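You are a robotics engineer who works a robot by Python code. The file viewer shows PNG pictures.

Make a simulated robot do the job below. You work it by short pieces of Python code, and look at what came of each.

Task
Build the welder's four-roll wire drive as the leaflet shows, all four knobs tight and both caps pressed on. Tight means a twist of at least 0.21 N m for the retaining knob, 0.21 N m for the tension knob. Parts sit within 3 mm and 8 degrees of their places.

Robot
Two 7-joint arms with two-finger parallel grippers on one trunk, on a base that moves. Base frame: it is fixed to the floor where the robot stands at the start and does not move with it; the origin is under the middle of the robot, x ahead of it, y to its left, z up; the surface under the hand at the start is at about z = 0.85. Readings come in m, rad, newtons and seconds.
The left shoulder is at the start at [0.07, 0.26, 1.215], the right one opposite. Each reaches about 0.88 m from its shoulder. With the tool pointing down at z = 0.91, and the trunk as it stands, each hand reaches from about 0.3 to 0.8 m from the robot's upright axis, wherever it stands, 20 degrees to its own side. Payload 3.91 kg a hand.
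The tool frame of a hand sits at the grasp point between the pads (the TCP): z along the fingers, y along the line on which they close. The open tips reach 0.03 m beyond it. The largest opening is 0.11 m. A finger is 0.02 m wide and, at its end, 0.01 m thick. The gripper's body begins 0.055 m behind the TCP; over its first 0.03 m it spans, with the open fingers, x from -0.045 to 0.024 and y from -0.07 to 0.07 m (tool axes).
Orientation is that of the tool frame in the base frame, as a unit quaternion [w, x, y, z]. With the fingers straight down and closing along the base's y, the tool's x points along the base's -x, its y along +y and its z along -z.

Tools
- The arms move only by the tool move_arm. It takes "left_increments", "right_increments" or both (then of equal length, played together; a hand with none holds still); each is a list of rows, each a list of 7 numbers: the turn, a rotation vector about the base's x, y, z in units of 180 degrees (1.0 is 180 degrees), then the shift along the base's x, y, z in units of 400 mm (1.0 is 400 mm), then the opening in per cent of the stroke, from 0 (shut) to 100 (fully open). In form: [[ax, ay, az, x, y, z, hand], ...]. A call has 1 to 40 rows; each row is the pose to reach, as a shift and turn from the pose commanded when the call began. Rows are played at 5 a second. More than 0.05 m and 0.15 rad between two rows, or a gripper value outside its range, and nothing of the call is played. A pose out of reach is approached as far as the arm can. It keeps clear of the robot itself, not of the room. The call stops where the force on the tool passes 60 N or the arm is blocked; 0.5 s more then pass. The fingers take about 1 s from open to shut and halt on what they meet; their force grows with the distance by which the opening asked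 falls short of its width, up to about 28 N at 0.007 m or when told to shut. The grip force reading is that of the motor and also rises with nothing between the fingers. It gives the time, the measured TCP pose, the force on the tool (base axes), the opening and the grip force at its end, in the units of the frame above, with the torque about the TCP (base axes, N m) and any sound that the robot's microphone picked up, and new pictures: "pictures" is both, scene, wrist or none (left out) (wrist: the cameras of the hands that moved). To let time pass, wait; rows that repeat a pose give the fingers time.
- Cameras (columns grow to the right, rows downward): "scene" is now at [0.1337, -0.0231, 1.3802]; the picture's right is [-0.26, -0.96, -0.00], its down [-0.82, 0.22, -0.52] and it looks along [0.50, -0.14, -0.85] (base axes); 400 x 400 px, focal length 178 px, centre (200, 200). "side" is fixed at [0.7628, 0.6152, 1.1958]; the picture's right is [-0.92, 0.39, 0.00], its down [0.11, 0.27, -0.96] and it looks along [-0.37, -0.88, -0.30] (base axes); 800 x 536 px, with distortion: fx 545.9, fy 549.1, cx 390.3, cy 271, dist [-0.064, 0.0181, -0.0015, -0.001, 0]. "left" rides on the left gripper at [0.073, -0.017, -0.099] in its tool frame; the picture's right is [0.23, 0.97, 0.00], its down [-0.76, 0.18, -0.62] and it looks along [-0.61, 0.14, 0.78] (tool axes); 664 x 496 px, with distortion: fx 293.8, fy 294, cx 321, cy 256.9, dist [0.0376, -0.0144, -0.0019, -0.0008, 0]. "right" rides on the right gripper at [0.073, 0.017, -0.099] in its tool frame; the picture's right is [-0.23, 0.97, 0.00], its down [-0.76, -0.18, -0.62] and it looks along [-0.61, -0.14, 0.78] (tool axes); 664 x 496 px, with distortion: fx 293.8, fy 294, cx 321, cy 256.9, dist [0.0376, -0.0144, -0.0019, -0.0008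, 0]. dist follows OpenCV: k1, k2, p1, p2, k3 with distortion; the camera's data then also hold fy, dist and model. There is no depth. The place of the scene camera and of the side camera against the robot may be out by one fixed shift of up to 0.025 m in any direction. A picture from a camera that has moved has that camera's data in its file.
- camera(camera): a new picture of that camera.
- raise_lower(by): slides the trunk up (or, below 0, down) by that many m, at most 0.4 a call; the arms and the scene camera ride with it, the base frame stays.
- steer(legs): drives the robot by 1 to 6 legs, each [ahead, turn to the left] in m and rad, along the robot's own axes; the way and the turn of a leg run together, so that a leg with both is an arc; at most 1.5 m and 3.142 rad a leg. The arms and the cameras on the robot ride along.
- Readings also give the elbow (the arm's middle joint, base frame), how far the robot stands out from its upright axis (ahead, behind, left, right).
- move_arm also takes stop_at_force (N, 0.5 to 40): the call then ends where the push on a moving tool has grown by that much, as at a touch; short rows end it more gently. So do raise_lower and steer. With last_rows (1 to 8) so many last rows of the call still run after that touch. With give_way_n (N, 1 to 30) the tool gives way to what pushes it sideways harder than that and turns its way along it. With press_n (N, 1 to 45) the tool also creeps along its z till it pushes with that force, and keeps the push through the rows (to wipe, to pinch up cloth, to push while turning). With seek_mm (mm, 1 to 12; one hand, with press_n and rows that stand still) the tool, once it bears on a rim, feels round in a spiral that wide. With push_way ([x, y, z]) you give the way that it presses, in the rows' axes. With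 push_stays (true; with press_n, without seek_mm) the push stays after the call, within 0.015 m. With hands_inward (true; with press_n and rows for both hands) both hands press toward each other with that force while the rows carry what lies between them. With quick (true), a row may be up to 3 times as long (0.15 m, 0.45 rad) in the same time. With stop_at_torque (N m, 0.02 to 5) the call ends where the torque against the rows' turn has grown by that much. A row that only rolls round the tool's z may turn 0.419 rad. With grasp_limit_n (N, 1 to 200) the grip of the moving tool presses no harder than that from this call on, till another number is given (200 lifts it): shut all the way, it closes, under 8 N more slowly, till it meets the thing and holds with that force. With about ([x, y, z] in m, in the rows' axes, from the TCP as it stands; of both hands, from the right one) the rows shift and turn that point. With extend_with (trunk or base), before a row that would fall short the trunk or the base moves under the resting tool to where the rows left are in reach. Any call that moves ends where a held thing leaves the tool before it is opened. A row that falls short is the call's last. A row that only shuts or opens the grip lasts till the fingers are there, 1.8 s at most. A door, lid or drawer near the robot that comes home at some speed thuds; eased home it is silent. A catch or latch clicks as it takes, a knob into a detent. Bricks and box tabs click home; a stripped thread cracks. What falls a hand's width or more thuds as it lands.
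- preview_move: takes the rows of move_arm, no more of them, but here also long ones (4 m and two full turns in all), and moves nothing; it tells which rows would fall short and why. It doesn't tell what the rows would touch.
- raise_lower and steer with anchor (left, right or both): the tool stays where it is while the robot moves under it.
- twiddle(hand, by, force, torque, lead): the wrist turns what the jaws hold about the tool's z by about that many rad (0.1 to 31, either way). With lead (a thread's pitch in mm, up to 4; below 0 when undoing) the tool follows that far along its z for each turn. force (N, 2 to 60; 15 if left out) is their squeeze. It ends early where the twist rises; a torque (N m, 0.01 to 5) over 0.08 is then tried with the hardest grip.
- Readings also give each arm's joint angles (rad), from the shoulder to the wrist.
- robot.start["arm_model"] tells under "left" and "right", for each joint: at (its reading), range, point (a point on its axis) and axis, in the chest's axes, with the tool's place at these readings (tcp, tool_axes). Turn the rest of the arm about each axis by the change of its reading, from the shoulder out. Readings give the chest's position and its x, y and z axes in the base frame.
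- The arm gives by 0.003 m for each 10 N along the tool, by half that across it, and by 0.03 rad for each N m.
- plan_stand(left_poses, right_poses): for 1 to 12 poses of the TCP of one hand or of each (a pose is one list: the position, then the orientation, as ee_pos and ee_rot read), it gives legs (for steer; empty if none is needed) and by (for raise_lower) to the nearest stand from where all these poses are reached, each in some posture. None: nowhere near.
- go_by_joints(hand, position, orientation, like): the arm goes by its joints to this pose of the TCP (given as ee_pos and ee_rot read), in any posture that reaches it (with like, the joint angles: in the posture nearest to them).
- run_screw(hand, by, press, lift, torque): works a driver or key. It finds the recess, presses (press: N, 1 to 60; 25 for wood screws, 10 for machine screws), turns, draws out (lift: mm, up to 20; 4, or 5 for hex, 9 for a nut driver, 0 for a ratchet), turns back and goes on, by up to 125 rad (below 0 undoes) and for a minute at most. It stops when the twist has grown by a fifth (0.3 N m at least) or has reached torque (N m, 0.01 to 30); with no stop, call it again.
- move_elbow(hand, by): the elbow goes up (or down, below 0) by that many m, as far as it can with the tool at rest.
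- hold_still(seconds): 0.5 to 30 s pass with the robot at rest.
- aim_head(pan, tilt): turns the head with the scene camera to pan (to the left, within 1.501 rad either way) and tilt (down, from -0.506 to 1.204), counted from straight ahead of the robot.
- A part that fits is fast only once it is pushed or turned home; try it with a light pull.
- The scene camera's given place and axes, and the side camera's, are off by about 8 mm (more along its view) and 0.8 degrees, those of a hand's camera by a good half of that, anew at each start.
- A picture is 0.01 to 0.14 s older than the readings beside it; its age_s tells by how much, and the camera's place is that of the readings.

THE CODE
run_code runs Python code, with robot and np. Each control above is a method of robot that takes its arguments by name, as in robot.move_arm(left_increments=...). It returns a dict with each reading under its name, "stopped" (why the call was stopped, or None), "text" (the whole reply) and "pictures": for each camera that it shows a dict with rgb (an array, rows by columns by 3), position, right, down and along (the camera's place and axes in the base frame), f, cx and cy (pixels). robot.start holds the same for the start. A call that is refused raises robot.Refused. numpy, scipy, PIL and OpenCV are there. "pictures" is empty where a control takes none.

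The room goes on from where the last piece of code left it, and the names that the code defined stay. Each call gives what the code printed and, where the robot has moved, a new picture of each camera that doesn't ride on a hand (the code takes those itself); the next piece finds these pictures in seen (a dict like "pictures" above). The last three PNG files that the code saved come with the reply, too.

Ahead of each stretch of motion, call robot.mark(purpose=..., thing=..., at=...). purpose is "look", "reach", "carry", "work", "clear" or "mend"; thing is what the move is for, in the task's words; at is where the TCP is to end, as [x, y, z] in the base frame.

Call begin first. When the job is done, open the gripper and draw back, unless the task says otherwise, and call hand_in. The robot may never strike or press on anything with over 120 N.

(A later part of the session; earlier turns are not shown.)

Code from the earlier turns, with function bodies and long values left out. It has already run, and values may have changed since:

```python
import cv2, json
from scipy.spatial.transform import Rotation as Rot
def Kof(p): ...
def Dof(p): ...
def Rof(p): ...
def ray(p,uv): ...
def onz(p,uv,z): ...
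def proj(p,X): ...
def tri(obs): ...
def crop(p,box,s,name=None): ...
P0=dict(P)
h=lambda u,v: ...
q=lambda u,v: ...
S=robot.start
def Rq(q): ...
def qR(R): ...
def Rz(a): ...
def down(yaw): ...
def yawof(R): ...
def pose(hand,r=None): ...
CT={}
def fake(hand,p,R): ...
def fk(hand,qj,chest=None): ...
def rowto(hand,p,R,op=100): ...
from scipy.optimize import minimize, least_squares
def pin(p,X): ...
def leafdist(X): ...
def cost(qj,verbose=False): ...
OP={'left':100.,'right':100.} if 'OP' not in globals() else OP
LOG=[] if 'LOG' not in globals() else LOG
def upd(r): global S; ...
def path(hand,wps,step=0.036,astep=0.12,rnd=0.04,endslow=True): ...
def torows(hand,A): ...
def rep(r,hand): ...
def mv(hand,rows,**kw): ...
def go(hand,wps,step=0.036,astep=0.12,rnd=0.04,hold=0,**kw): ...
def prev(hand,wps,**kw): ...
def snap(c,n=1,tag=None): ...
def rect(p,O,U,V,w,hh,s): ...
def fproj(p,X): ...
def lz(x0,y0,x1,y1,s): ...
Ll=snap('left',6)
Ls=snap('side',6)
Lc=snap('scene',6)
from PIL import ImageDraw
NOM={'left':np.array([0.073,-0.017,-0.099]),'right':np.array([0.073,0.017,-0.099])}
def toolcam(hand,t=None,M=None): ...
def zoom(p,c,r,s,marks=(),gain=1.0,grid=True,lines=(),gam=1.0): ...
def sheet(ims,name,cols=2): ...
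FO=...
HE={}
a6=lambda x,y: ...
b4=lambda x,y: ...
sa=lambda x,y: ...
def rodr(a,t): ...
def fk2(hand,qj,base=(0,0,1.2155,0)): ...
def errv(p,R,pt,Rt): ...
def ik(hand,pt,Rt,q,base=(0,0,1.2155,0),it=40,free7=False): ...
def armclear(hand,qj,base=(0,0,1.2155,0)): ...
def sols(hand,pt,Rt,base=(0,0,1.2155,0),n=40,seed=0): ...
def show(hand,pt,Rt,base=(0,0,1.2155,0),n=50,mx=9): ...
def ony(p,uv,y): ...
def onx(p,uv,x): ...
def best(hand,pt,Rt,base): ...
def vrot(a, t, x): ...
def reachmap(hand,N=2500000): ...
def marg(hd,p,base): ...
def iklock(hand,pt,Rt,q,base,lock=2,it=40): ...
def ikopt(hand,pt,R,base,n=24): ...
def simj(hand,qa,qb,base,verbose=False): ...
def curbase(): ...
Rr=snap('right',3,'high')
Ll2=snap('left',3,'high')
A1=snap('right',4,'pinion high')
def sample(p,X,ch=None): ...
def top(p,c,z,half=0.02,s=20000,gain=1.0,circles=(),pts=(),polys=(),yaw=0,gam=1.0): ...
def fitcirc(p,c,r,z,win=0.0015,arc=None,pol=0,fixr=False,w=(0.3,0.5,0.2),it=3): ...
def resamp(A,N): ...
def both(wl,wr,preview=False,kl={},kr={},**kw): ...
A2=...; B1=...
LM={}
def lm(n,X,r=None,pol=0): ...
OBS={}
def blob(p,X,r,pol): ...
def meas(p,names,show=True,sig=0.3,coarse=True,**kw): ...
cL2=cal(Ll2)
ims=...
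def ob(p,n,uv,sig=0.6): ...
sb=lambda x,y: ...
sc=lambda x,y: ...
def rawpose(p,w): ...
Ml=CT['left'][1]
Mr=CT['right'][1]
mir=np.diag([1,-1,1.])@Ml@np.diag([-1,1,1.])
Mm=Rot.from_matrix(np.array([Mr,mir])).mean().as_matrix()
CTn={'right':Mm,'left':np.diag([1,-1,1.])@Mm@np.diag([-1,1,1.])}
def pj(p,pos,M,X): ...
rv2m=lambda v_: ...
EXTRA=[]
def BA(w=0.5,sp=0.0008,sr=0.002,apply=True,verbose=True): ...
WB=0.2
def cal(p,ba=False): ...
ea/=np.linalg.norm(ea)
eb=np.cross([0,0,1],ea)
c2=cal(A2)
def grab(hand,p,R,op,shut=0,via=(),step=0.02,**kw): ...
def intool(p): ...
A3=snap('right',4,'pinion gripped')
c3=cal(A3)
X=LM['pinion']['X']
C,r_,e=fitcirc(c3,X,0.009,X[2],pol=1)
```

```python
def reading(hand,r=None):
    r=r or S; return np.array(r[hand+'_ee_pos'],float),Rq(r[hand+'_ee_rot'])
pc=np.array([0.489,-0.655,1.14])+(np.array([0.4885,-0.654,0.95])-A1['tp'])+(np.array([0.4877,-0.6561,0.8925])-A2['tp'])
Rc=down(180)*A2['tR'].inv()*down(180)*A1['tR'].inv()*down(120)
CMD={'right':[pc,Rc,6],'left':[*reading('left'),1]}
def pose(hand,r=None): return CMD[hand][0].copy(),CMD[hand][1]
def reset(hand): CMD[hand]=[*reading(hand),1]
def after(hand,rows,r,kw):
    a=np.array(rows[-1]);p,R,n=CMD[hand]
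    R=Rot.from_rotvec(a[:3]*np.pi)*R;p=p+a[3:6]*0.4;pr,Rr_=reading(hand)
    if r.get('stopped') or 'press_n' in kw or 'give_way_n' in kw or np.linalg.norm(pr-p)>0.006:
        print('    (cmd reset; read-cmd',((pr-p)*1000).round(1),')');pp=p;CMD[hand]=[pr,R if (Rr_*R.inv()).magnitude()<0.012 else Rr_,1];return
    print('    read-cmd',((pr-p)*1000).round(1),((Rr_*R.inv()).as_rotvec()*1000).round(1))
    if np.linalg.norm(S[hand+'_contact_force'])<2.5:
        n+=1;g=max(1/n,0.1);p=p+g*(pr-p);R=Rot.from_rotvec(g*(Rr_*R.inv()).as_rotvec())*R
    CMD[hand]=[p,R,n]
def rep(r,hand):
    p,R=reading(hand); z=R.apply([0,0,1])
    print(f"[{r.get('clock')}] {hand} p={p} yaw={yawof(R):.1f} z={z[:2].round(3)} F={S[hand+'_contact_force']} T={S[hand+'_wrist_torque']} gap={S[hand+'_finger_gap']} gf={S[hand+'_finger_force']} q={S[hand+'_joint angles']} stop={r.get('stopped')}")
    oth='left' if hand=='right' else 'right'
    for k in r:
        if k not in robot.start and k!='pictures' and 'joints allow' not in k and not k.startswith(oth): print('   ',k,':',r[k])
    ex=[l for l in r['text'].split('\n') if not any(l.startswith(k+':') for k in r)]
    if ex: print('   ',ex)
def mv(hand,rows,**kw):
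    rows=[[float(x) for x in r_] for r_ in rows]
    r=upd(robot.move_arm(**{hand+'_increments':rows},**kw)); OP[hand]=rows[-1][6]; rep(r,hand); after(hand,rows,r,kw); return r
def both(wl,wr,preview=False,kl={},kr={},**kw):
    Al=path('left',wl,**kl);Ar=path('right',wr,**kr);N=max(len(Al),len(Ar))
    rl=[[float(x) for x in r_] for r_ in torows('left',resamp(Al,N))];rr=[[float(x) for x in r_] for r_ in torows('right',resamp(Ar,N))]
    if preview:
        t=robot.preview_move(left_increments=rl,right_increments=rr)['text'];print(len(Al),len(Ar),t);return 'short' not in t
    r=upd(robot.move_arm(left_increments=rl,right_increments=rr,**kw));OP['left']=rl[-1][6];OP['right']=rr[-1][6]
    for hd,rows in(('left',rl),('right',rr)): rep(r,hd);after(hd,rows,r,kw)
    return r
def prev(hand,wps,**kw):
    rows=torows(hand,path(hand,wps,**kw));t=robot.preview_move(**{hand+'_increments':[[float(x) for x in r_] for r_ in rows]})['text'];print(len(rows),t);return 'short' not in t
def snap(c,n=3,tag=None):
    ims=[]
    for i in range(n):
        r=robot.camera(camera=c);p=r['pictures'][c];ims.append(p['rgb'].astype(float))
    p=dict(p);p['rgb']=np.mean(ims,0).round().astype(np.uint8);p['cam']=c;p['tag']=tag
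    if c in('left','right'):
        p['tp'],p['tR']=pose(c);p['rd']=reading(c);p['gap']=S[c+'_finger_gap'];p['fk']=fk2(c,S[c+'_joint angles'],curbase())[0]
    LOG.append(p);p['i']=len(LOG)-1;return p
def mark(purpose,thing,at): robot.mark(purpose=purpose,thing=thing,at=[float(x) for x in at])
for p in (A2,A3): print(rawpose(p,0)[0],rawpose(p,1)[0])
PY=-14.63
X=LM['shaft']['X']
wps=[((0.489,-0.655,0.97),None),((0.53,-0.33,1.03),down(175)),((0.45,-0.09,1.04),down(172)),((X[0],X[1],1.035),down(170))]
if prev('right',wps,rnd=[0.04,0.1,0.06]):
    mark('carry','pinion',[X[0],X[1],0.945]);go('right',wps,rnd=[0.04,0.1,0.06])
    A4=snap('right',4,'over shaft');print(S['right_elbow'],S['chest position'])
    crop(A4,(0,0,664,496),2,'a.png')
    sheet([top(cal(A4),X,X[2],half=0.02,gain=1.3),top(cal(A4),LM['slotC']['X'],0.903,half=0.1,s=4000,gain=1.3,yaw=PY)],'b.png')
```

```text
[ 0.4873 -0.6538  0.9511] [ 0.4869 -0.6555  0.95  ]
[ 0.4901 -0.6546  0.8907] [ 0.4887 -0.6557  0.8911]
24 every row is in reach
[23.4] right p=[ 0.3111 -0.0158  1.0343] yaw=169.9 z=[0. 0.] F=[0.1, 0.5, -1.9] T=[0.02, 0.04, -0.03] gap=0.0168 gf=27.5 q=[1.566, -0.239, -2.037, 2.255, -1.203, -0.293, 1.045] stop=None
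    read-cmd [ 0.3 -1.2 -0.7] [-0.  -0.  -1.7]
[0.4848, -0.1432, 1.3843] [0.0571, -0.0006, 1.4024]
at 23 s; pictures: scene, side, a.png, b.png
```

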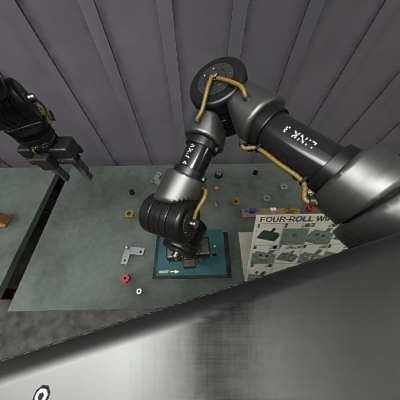

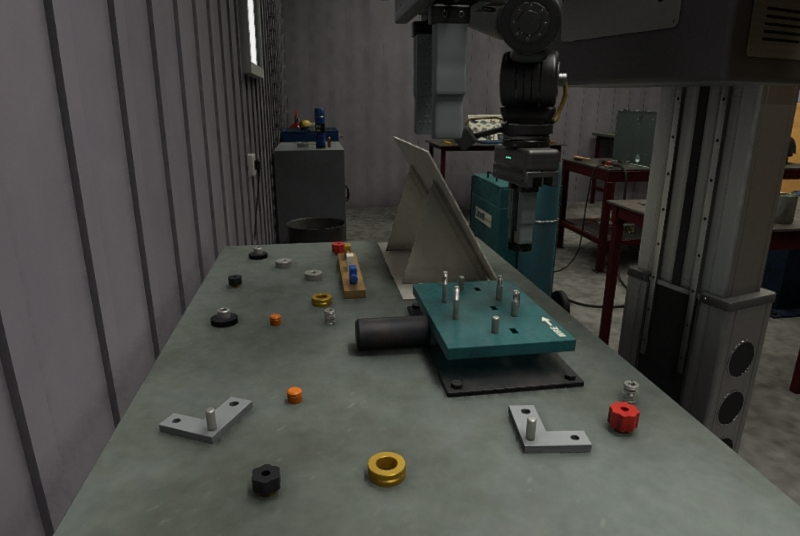

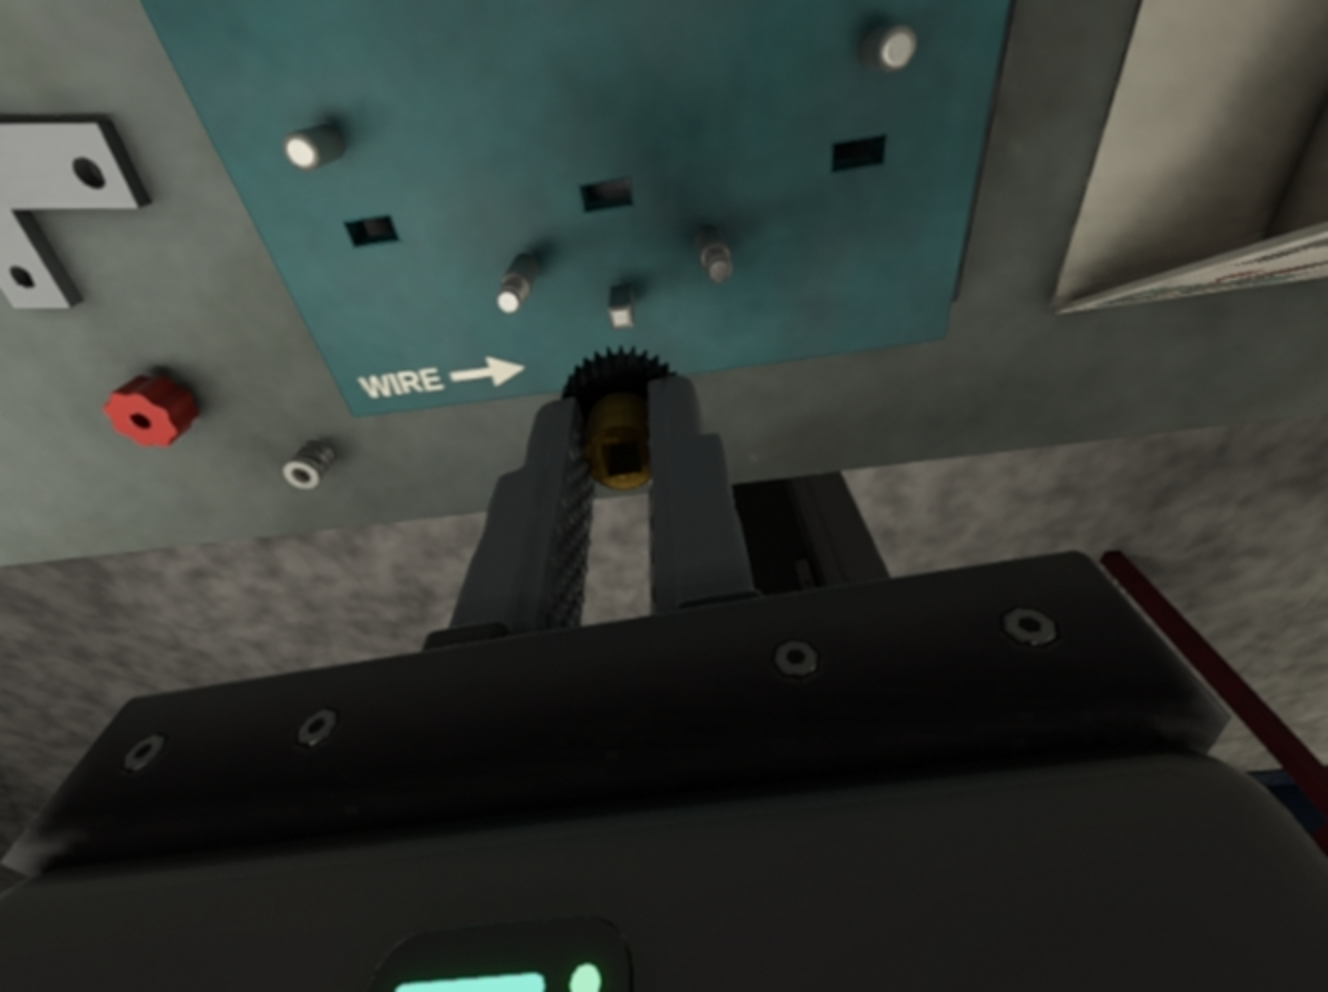

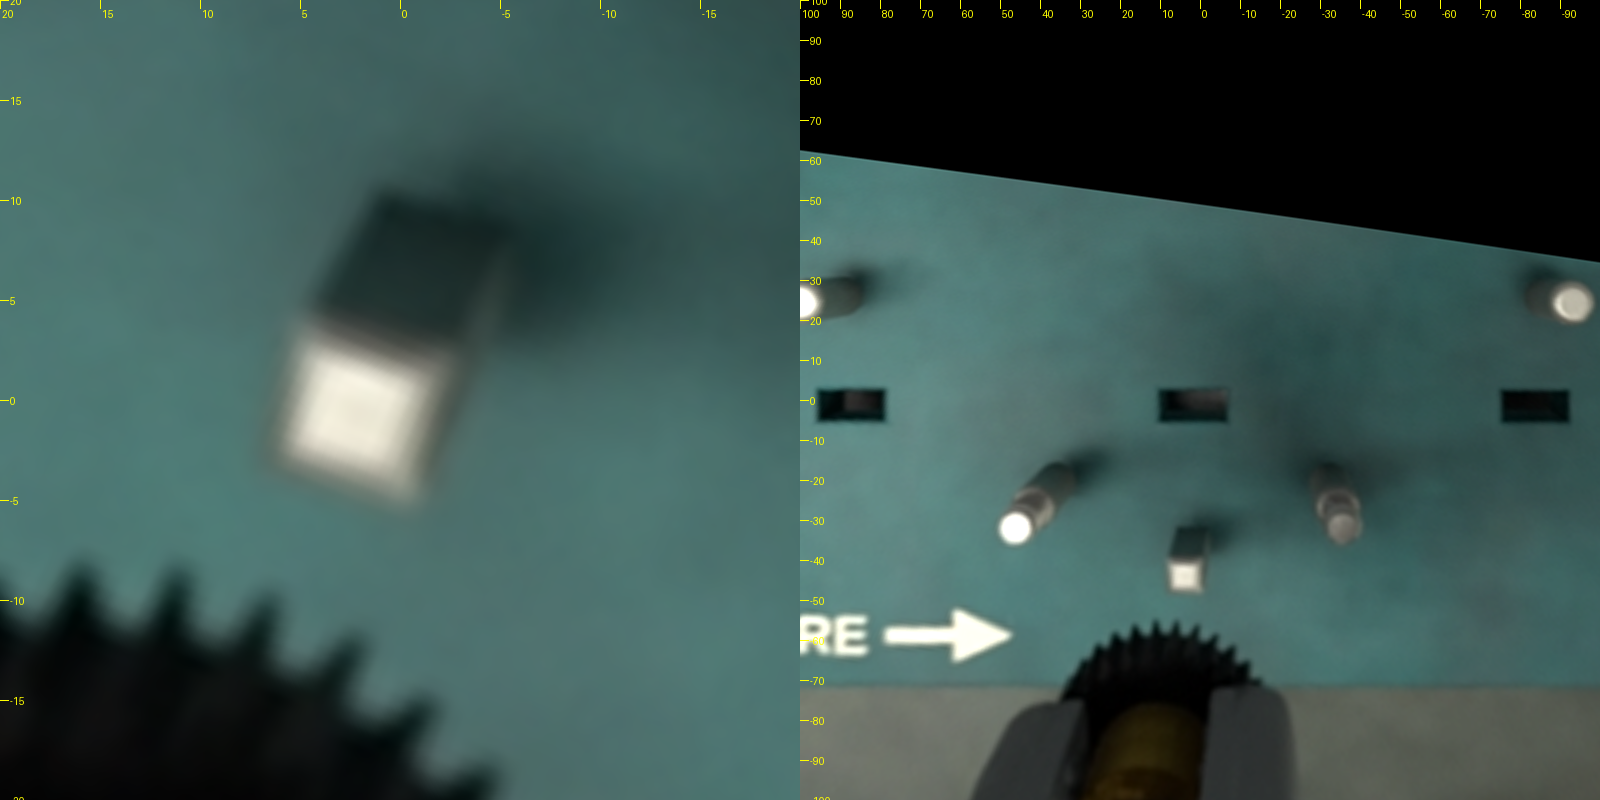

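```python
def fitrect(p,c,yaw,w,hh,z,win=0.0015,pol=0,sides=(0,1,2,3),fix=False,it=3,frac=0.7,wt=(0.3,0.5,0.2)):
    """w along direction yaw, hh across"""
    x=np.array([c[0],c[1],np.radians(yaw),w,hh])
    for k in range(it):
        E=[];Sd=[];Wt=[]
        for s_ in sides:
            a=x[2]+s_*np.pi/2;n=np.array([np.cos(a),np.sin(a)]);t=np.array([-n[1],n[0]]);d0=(x[3] if s_%2==0 else x[4])/2;L=(x[4] if s_%2==0 else x[3])/2*frac
            tt=np.linspace(-L,L,11);rr=d0+np.linspace(-win,win,41);XY=x[:2]+tt[:,None,None]*t+rr[None,:,None]*n
            g=np.gradient(sample(p,np.concatenate([XY,np.full(XY.shape[:2]+(1,),z)],-1)),axis=1)
            g=np.linalg.norm(g,axis=2) if pol==0 else -pol*(g@np.array(wt))
            j=np.clip(g.argmax(1),1,39);ii=np.arange(len(j));a_,b,cc=g[ii,j-1],g[ii,j],g[ii,j+1]
            re=rr[j]+np.clip(0.5*(a_-cc)/np.minimum(a_-2*b+cc,-1e-9),-1,1)*(rr[1]-rr[0]);E.append(x[:2]+tt[:,None]*t+re[:,None]*n);Sd+=[s_]*len(j)
        E=np.concatenate(E);Sd=np.array(Sd)
        def f(y):
            a=y[2]+Sd*np.pi/2;return np.r_[(((E-y[:2])*np.c_[np.cos(a),np.sin(a)]).sum(1)-np.where(Sd%2==0,y[3],y[4])/2)*1e4,(y[3:]-[w,hh])*(1e6 if fix else 300)]
        s=least_squares(f,x,loss='cauchy',f_scale=1.2,x_scale=[1e-3,1e-3,0.1,1e-3,1e-3]);x=s.x;win=max(win*0.7,0.0008)
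    return np.r_[x[:2],z],np.degrees(x[2]),x[3],x[4]
def rpoly(C,yaw,w,hh): return [C+Rz(yaw).apply([a*w/2,b*hh/2,0]) for a,b in[(1,1),(1,-1),(-1,-1),(-1,1),(1,1)]]
def measr(p,names,sig=0.2,shift=(0,0,0),win=0.002):
    c=cal(p);ims=[]
    for n in names:
        L=LM[n];C,yw,w,hh=fitrect(c,L['X']+shift,L['yaw'],*L['wh'],L['X'][2],win=win,pol=L['pol']);OBS[(p['i'],n)]=(fproj(c,C)[0],sig)
        hf=max(L['wh'])*0.6+0.002;I=top(c,C,C[2],half=hf,s=130/hf,polys=[rpoly(C,yw,w,hh)],gain=1.3,yaw=PY)
        ImageDraw.Draw(I).text((10,235),f"{n} {yw:.1f} {w*1000:.1f}x{hh*1000:.1f} d={np.round((C-L['X'])[:2]*1000,1)}",fill='white');ims.append(I)
    return ims
for n in['slotL','slotC','slotR']: LM[n].update(yaw=PY,wh=(0.008,0.017),pol=-1)
LM['shaft'].update(yaw=PY,wh=(0.0056,0.0056),pol=1)
for n,r_ in dict(pivL=0.0036,pivR=0.0036,postL=0.003,postR=0.003).items(): LM[n].update(r=r_,pol=1)
LM['springL'].update(r=0.004,pol=-1)
ims=measr(A4,['slotL','slotC','slotR'],shift=np.array([-0.0005,0.002,0]))+measr(A4,['shaft'],shift=np.array([-0.0005,0.0024,0]),win=0.001)+meas(A4,['pivL','pivR','postL','postR','armNp','armNs','redL','springL'],sig=0.25)
ims+=measr(B1,['slotL','slotC','slotR'],sig=0.3,win=0.003)+measr(Ll,['slotL'],sig=0.3,win=0.003)
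ob(A4,'cNL',h(353,416))
sheet(ims,'a.png',6)
BA(WB,sp=0.0008,sr=0.0015)
def pl(n):
    ea=Rz(PY).apply([0,-1,0]);eb=Rz(PY).apply([1,0,0]);d=(LM[n]['X'] if isinstance(n,str) else n)-LM['slotC']['X'];return np.round([d@ea*1000,d@eb*1000,d[2]*1000],2)
print(LM['slotC']['X'])
for n in ['slotL','slotR','shaft','postL','postR','pivL','pivR','studL','studR','cFL','cFR','cNL']: print(n,pl(n))
ims=[]
for p in(A3,A4):
    t=intool(p);z=0.8751-0.8918;C,yw,w,hh=fitrect(t,(-0.001,0),-5,0.0084,0.0084,z,pol=-1);print(C,yw,w,hh);ims.append(top(t,(0,0),z,half=0.025,s=14000,gain=2,polys=[rpoly(C,yw,w,hh)]))
sheet(ims,'b.png')
```

```text
w 0.2 cost 42.1 n 214 L [ 1.2  0.5  3.4 -2.  -2.2  1.8] R [-1.4  4.2 -0.1 -2.7  1.1 -9.3] pad [-0.37  0.97  0.17  0.  ] sd [0.5 0.3 0.7 1.4 1.8 1.3]
1 right [ 0.1  0.1  0.2 -0.4 -0.  -0. ] rms 0.17 {}
3 left [-0.  -0.3  0.3  0.2 -0.7  0.7] rms 0.14 {}
4 side [ 9.7 -0.  -1.4  0.1 -3.8  3. ] rms 0.2 {}
5 scene [-10.2   7.2   7.7   9.    8.2  -6.6] rms 0.4 {}
6 right [ 1.1  0.1  0.5 -0.5 -0.9  1.9] rms 0.09 {}
7 left [-0.   0.8  0.3 -0.1 -0.1 -1. ] rms 0.1 {}
8 right [-0.1 -0.   0.  -0.3  0.1  0.8] rms 0.07 {}
9 right [ 0.2  0.4 -0.2 -0.   0.  -0.1] rms 0.04 {}
10 left [-0.6 -0.  -0.4 -0.1 -0.1 -0.6] rms 0.37 {}
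12 right [ 0.6 -1.3 -0.5 -0.9 -0.4  0.1] rms 0.06 {}
[ 0.3442 -0.0228  0.903 ]
slotL [-85.22  -0.06   0.05]
slotR [85.16 -0.3   0.19]
shaft [  0.13 -34.22  23.69]
postL [-34.18 -19.18  37.74]
postR [ 33.96 -19.2   37.76]
pivL [-87.29  26.82  21.67]
pivR [87.13 26.49 21.6 ]
studL [-34.38  67.04  47.77]
studR [34.   67.06 48.43]
cFL [-126.71   99.33   -0.5 ]
cFR [124.73  99.55  -0.01]
cNL [-124.73  -69.46    0.25]
[-0.0013  0.0001 -0.0167] -3.5872269023251784 0.00886264309230878 0.008432785426239615
[-0.0012 -0.     -0.0167] -3.5964094647698093 0.008841381059796522 0.008441387680655499
at 23 s; pictures: a.png, b.png
```

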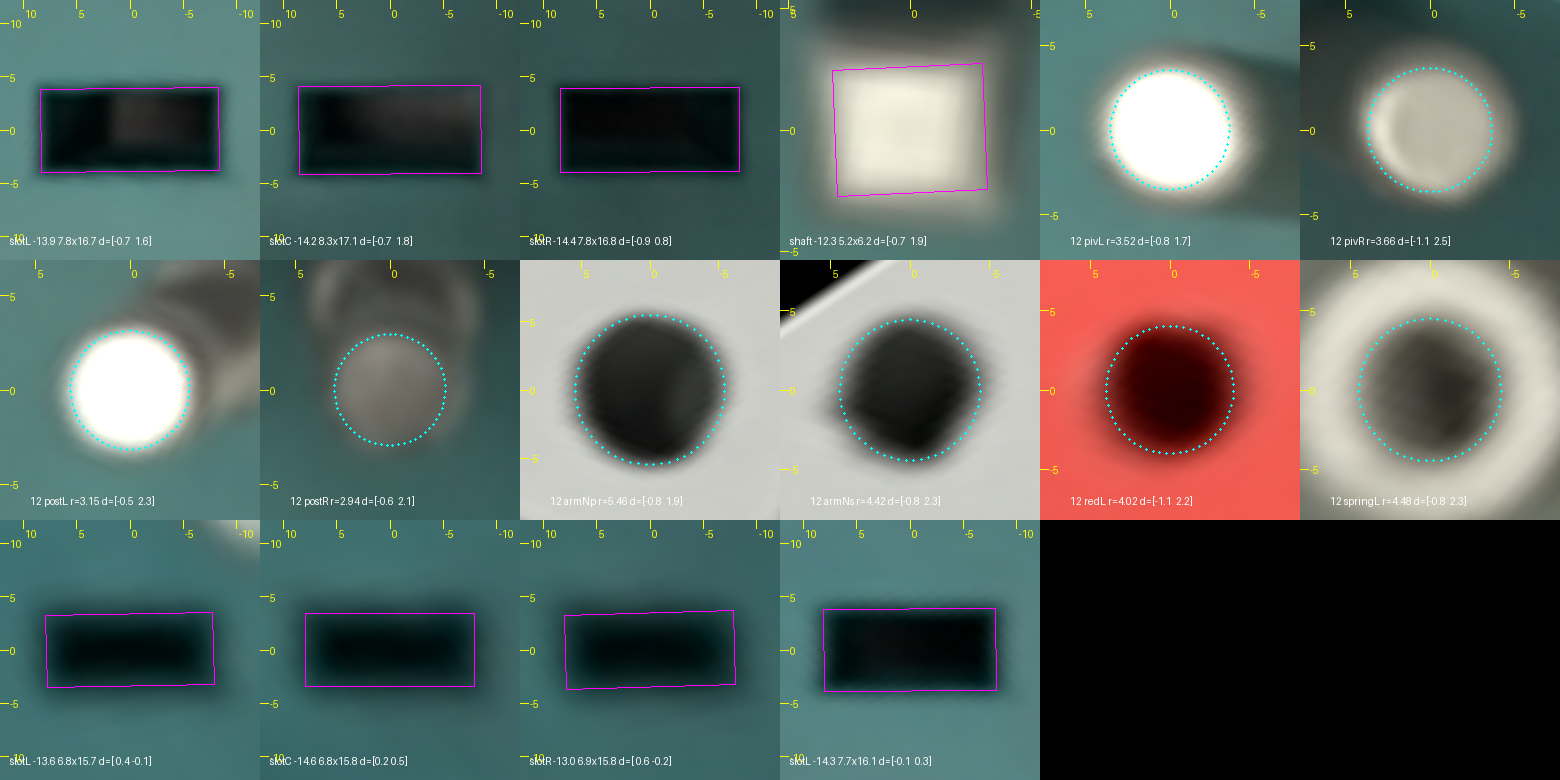

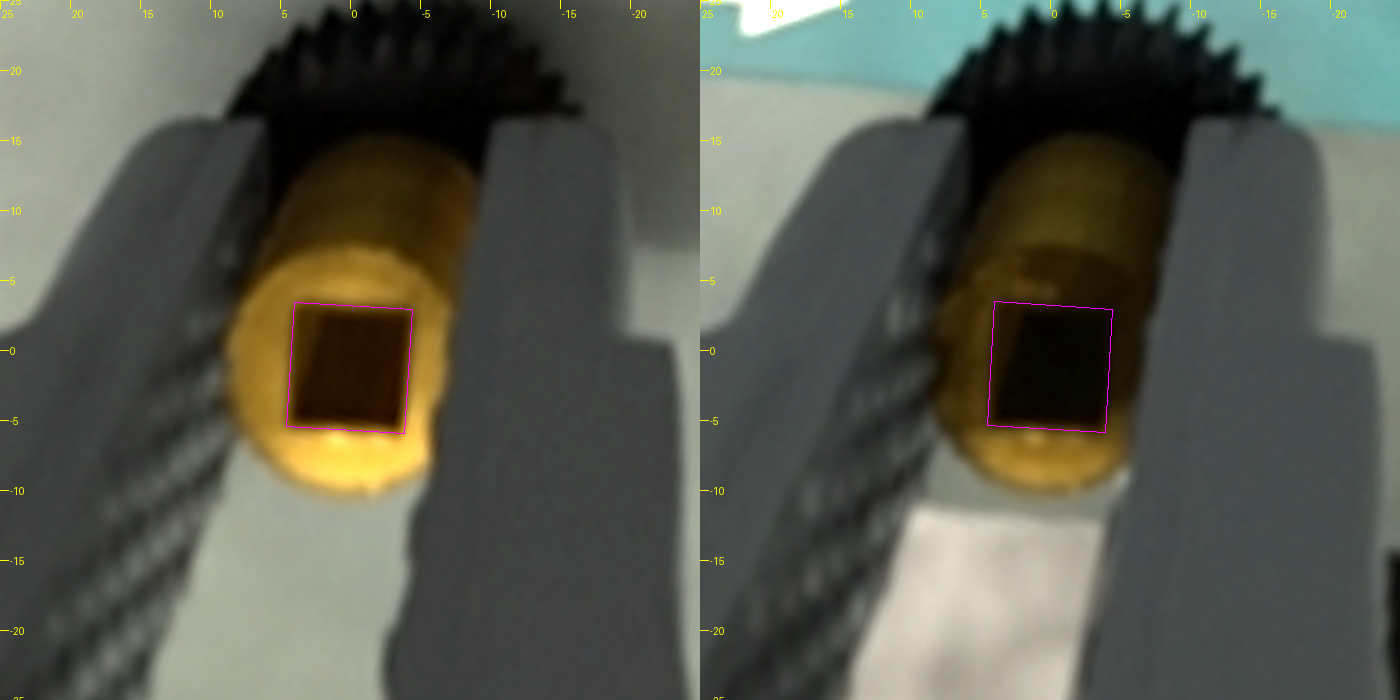

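```python
def symm(L):
    u_=(L['slotL']-L['slotR']);u_=u_/np.linalg.norm(u_[:2]);ey=np.array([u_[0],u_[1],0]);ex=np.array([ey[1],-ey[0],0]);o=(L['slotL']+L['slotR'])/2;out=[]
    for a,b in[('postL','postR'),('pivL','pivR'),('studL','studR'),('cFL','cFR')]:
        out+=[(L[a]-L[b])@ex,((L[a]+L[b])/2-o)@ey,L[a][2]-L[b][2]]
    out+=list(L['slotC']-o)+[L['slotL'][2]-L['slotR'][2],(L['shaft']-o)@ey,L['cFL'][2]-o[2],L['cNL'][2]-o[2],(L['postL']-L['studL'])@ey]
    w=np.full(len(out),1/0.00005);w[[9,10,11,17,18]]=1/0.0004
    return np.array(out)*w
EXTRA[:]=[symm]
BA(WB,sp=0.0008,sr=0.0015,verbose=False)
d=LM['slotL']['X']-LM['slotR']['X'];PY=np.degrees(np.arctan2(-d[0],d[1]));print(PY,LM['slotC']['X'])
for n in ['slotL','shaft','postL','pivL','studL','cFL']: print(n,pl(n))
def locate(p,setcmd=True,sp=0.0012,sr=0.0012,use=None):
    ks=[n for (i,n) in OBS if i==p['i'] and (use is None or n in use)];Xs=np.array([LM[n]['X'] for n in ks]);U=np.array([OBS[p['i'],n][0] for n in ks]);sg=np.array([OBS[p['i'],n][1] for n in ks])
    tp,tR=p['tp'],p['tR'];t,M=HE[p['cam']]
    def cp(x):
        R=rv2m(x[3:])@tR.as_matrix();return tp+x[:3]+R@t,R@M
    f=lambda x:np.r_[((pj(p,*cp(x),Xs)-U)/sg[:,None]).ravel(),x[:3]/sp,x[3:]/sr]
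    r=least_squares(f,np.zeros(6),x_scale=1e-3,loss='soft_l1',f_scale=1.5);x=r.x;p['ba']=cp(x)
    p['lp'],p['lR']=tp+x[:3],Rot.from_rotvec(x[3:])*tR
    print('located-cmd',(x*1000).round(2),'res',{n:(r.fun[2*k:2*k+2]*sg[k]).round(1).tolist() for k,n in enumerate(ks)})
    if setcmd: CMD[p['cam']]=[p['lp'].copy(),p['lR'],20]
    return p['lp'],p['lR']
locate(A4)
def tcpfor(X,off,R):
    """TCP so that held point off (tool axes) is at X"""
    return np.array(X)-R.apply(off)
HELD=np.array([-0.00125,0,0.0407]);R=down(169.0)
p=tcpfor(LM['shaft']['X']+[0,0,0.004],HELD,R);print(p)
go('right',[(p,R)],step=0.025)
A5=snap('right',3,'at shaft');s5=snap('side',4)
ims=measr(A5,['slotL','slotC','slotR'])+meas(A5,['postL','postR','redL','springL'],sig=0.25);sheet(ims,'a.png',7)
lp,lR=locate(A5);print('offset mm',(lp+lR.apply(HELD)-LM['shaft']['X'])*1000,yawof(lR))
crop(A5,(0,0,664,330),2,'b.png')
cs=cal(s5);th=np.linspace(0,2*np.pi,40);ring=lambda C,r_:C+np.c_[np.cos(th),np.sin(th),0*th]*r_
B=lp+lR.apply(HELD)
zoom(s5,fproj(cs,B)[0],30,14,gain=1.8,lines=[fproj(cs,ring(B,0.016)),fproj(cs,ring(B+[0,0,0.008],0.016)),fproj(cs,np.array(rpoly(LM['shaft']['X'],PY,0.0075,0.0075)))]).save('c.png')
```

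```text
w 0.2 cost 124.3 n 234 L [ 1.   0.6  2.9 -1.2 -0.7  1.7] R [-1.4  4.6 -0.4 -1.8  0.2 -6.2] pad [-0.37  0.98 -0.14 -0.03] sd [0.5 0.3 0.8 1.4 1.9 1.4]
-14.767945672484702 [ 0.3441 -0.0227  0.9033]
slotL [-85.09  -0.02   0.  ]
shaft [  0.01 -34.04  23.6 ]
postL [-34.12 -18.98  37.73]
pivL [-87.08  26.79  21.61]
studL [-33.95  67.39  48.09]
cFL [-126.39   99.53   -0.17]
located-cmd [ 0.79 -1.76 -1.11 -0.62 -0.26  2.65] res {'slotL': [-0.0, 0.0], 'slotC': [-0.0, 0.2], 'slotR': [-0.1, -0.2], 'shaft': [-0.2, 0.0], 'pivL': [0.2, 0.1], 'pivR': [0.1, -0.2], 'postL': [-0.1, 0.0], 'postR': [0.2, 0.0], 'armNp': [-0.0, -0.0], 'armNs': [0.0, 0.0], 'redL': [0.0, -0.0], 'springL': [0.0, -0.1], 'cNL': [0.3, -0.2]}
[ 0.3124 -0.0143  0.9716]
[24.8] right p=[ 0.3136 -0.0113  0.9724] yaw=169.1 z=[-0.002 -0.002] F=[0.0, -0.2, -0.2] T=[0.02, 0.04, 0.0] gap=0.0168 gf=28.2 q=[1.412, -0.23, -2.149, 2.098, -1.166, -0.398, 0.915] stop=None
    read-cmd [1.2 3.  0.8] [-1.8  2.2  1.6]
located-cmd [ 0.17  1.5  -0.7  -2.74  0.09  2.84] res {'slotL': [-0.0, 0.1], 'slotC': [0.1, 0.1], 'slotR': [0.1, -0.1], 'postL': [-0.2, 0.0], 'postR': [-0.1, -0.1], 'redL': [0.2, 0.0], 'springL': [-0.1, -0.2]}
offset mm [0.2804 1.6734 3.3755] 169.17183092854313
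at 25 s; pictures: scene, side, a.png, b.png, c.png
```

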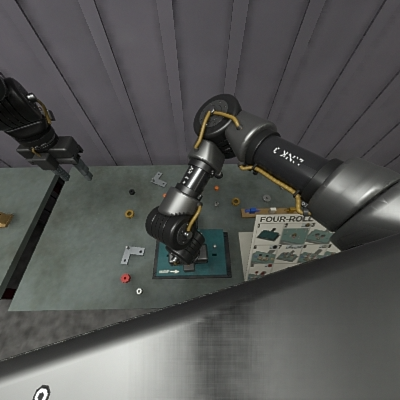

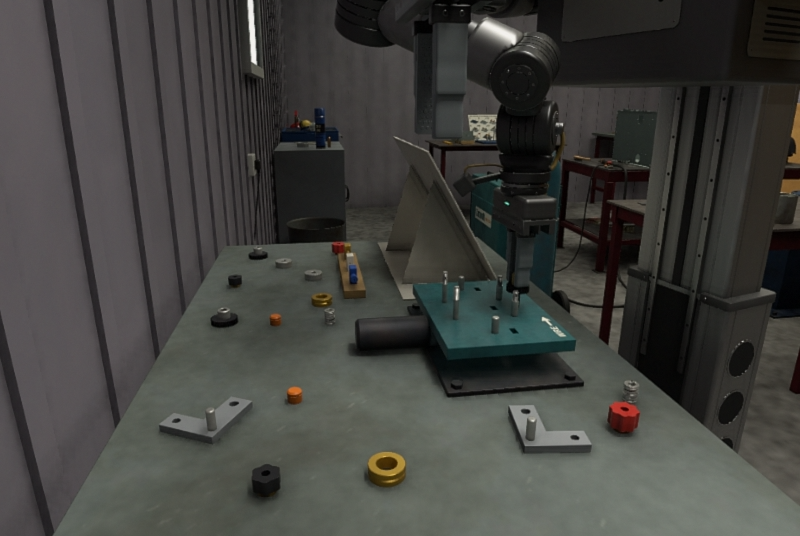

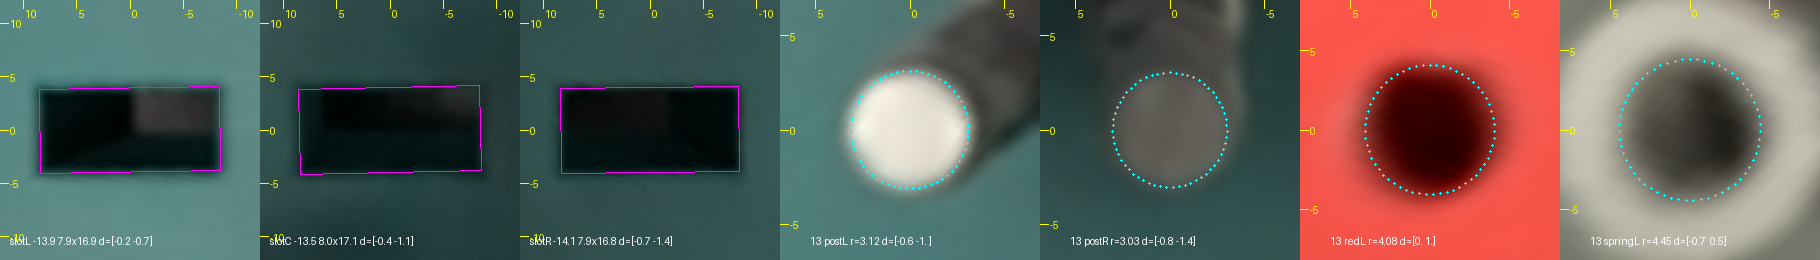

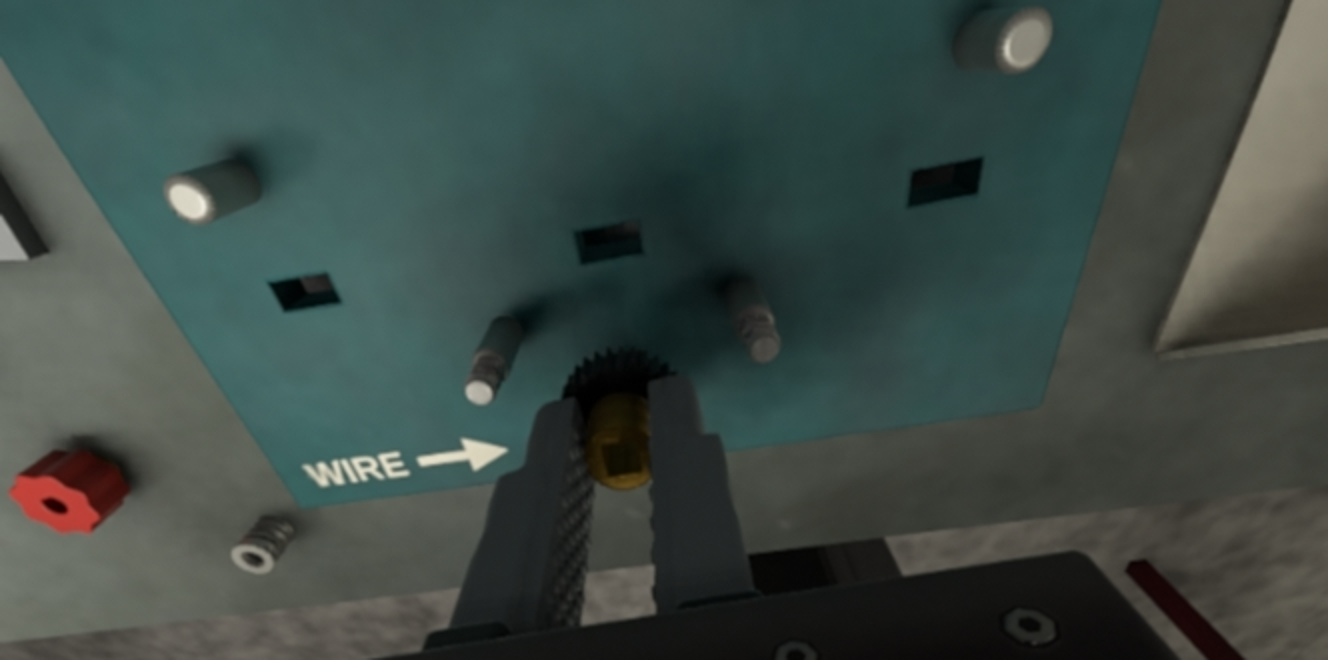

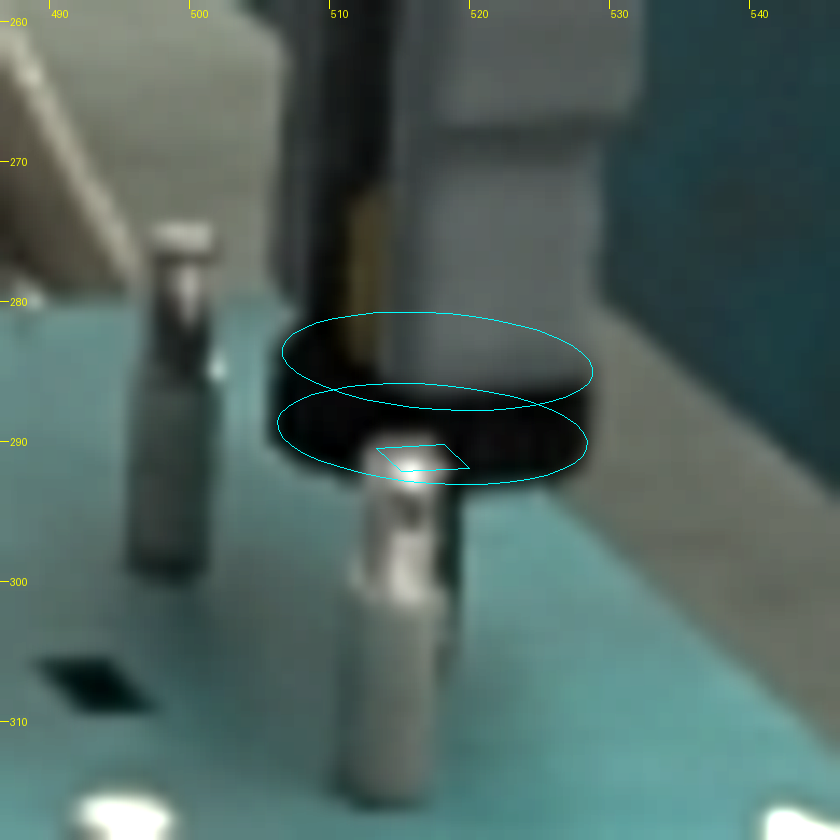

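```python
import inspect
_ls=least_squares
def least_squares(*a,**k):
    if k.get('max_nfev')==25:
        k0=dict(k);k0.update(loss='linear',max_nfev=15);r0=_ls(*a,**k0);k['max_nfev']=15;return _ls(a[0],r0.x,**k)
    return _ls(*a,**k)
LM['shaft']['X0']=LM['shaft']['X'].copy()
A5['tp'],A5['tR']=(A5['tp']+A5['rd'][0])/2,Rot.concatenate([A5['tR'],A5['rd'][1]]).mean()
meas(A5,['pivL','pivR'],sig=0.25,show=False)
BA(WB,sp=0.0008,sr=0.0015)
d=LM['slotL']['X']-LM['slotR']['X'];PY=np.degrees(np.arctan2(-d[0],d[1]));print(PY,LM['slotC']['X'])
for n in ['slotL','shaft','postL','pivL','studL','cFL']: print(n,pl(n))
t=intool(A5);z=-0.0167;C,yw,w,hh=fitrect(intool(A3),(-0.001,0),-5,0.0084,0.0084,z,pol=-1);print(C,yw)
HELD=np.array([C[0],-C[1],0.0407])
lp,lR=locate(A5);e=lp+lR.apply(HELD)-LM['shaft']['X'];print('offset mm',e*1000,yawof(lR))
```

```text
w 0.2 cost 39.4 n 252 L [ 1.2  0.5  3.1 -2.3 -2.1  2.3] R [-1.5  4.  -0.4 -3.8  1.4 -9.6] pad [-0.36  1.   -0.02 -0.02] sd [0.4 0.3 0.7 1.2 1.7 1.2]
1 right [-0.  -0.1  0.1 -0.7  0.1 -0.7] rms 0.16 {}
3 left [ 0.1 -0.3  0.6  0.5 -0.3  0.4] rms 0.16 {}
4 side [10.6  0.4 -0.5  0.9 -3.   2.4] rms 0.2 {}
5 scene [-3.1  7.1 15.4 10.6 25.4 -8.8] rms 0.21 {}
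6 right [ 0.8 -0.2  0.1 -0.7 -1.4  1.2] rms 0.09 {}
7 left [ 0.2  0.6  0.7  0.4  0.4 -1.1] rms 0.1 {}
8 right [-0.2 -0.   0.1 -0.1  0.2  0.4] rms 0.06 {}
9 right [-0.1  0.3 -0.3 -0.1  0.1  0. ] rms 0.04 {}
10 left [-0.5  0.3 -0.1  0.5 -0.1 -0.6] rms 0.4 {}
12 right [ 0.7 -0.9 -0.   0.  -0.1  0.1] rms 0.1 {}
13 right [-0.1  0.6 -0.4 -0.8 -0.1  0.1] rms 0.06 {}
-14.701763564597883 [ 0.3441 -0.0223  0.9035]
slotL [-85.28  -0.02   0.  ]
shaft [  0.02 -34.28  23.28]
postL [-34.13 -19.06  37.9 ]
pivL [-87.18  26.83  22.  ]
studL [-34.14  67.13  48.15]
cFL [-126.24   99.46   -0.2 ]
[-0.0014  0.0001 -0.0167] -3.587605779884298
located-cmd [-0.31  0.42 -0.36 -0.94 -0.26  0.68] res {'slotL': [-0.1, 0.0], 'slotC': [0.1, 0.0], 'slotR': [-0.0, 0.0], 'postL': [-0.0, 0.0], 'postR': [-0.1, 0.0], 'redL': [0.1, -0.1], 'springL': [-0.0, -0.1], 'pivL': [0.1, 0.1], 'pivR': [0.0, -0.1]}
offset mm [0.3776 1.7017 4.1971] 169.0894280550847
at 25 s; pictures: none, as the robot has not moved
```

```python
def slide(hand,X,off,R,depth,force=8,first=0.002,step=0.004,**kw):
    """held point off goes over X (first above it), then down by depth"""
    p0,R0=pose(hand);p1=tcpfor(np.array(X)+[0,0,first],off,R);p1[2]=min(p1[2],p0[2]);rv=(R*R0.inv()).as_rotvec();zend=tcpfor(np.array(X)-[0,0,depth],off,R)[2]
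    n0=max(1,int(np.ceil((p0[2]-p1[2])/0.005)))
    A=[np.r_[p1[:2],p0[2]+(p1[2]-p0[2])*(k+1)/n0,rv,OP[hand]] for k in range(n0)];n=int(np.ceil((p1[2]-zend)/step))
    A+=[np.r_[p1[:2],p1[2]+(zend-p1[2])*(k+1)/n,rv,OP[hand]] for k in range(n)]
    return mv(hand,torows(hand,A),stop_at_force=force,**kw)
mark('carry','pinion',tcpfor(LM['shaft']['X']-[0,0,0.0235],HELD,down(168.8)))
r=slide('right',LM['shaft']['X'],HELD,down(168.8),0.0255)
A6=snap('right',3,'pinion down');s6=snap('side',3)
print('bottom z',reading('right')[0][2]-HELD[2])
ims=measr(A6,['slotL','slotC','slotR'])+meas(A6,['postL','pivL'],sig=0.25);sheet(ims,'a.png',7)
lp,lR=locate(A6);print('offset mm',(lp+lR.apply(HELD)-LM['shaft']['X'])*1000,yawof(lR))
crop(A6,(100,40,560,330),3,'b.png');crop(s6,(440,230,580,370),6,'c.png')
```

```text
[27.1] right p=[ 0.3121 -0.0139  0.9466] yaw=168.4 z=[0. 0.] F=[3.1, -0.7, 0.3] T=[0.02, -0.07, 0.02] gap=0.0168 gf=27.9 q=[1.316, -0.195, -2.147, 2.033, -1.203, -0.454, 0.85] stop=stopped in row 8 (right hand): the force on the tool changed by as much as was asked; the commanded pose now lies on the row's line, as far along as the tool got
    stopped in row 8 (right hand) : the force on the tool changed by as much as was asked; the commanded pose now lies on the row's line, as far along as the tool got
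    (cmd reset; read-cmd [-0.2  0.1  4.6] )
bottom z 0.9059
located-cmd [ 0.16 -0.33 -0.1  -0.33  0.19 -3.39] res {'slotL': [-0.1, -0.1], 'slotC': [0.1, -0.1], 'slotR': [0.0, 0.1], 'postL': [-0.1, 0.0], 'pivL': [0.1, -0.0]}
offset mm [ -0.0802  -0.2318 -20.9762] 168.60552236448623
at 27 s; pictures: scene, side, a.png, b.png, c.png
```

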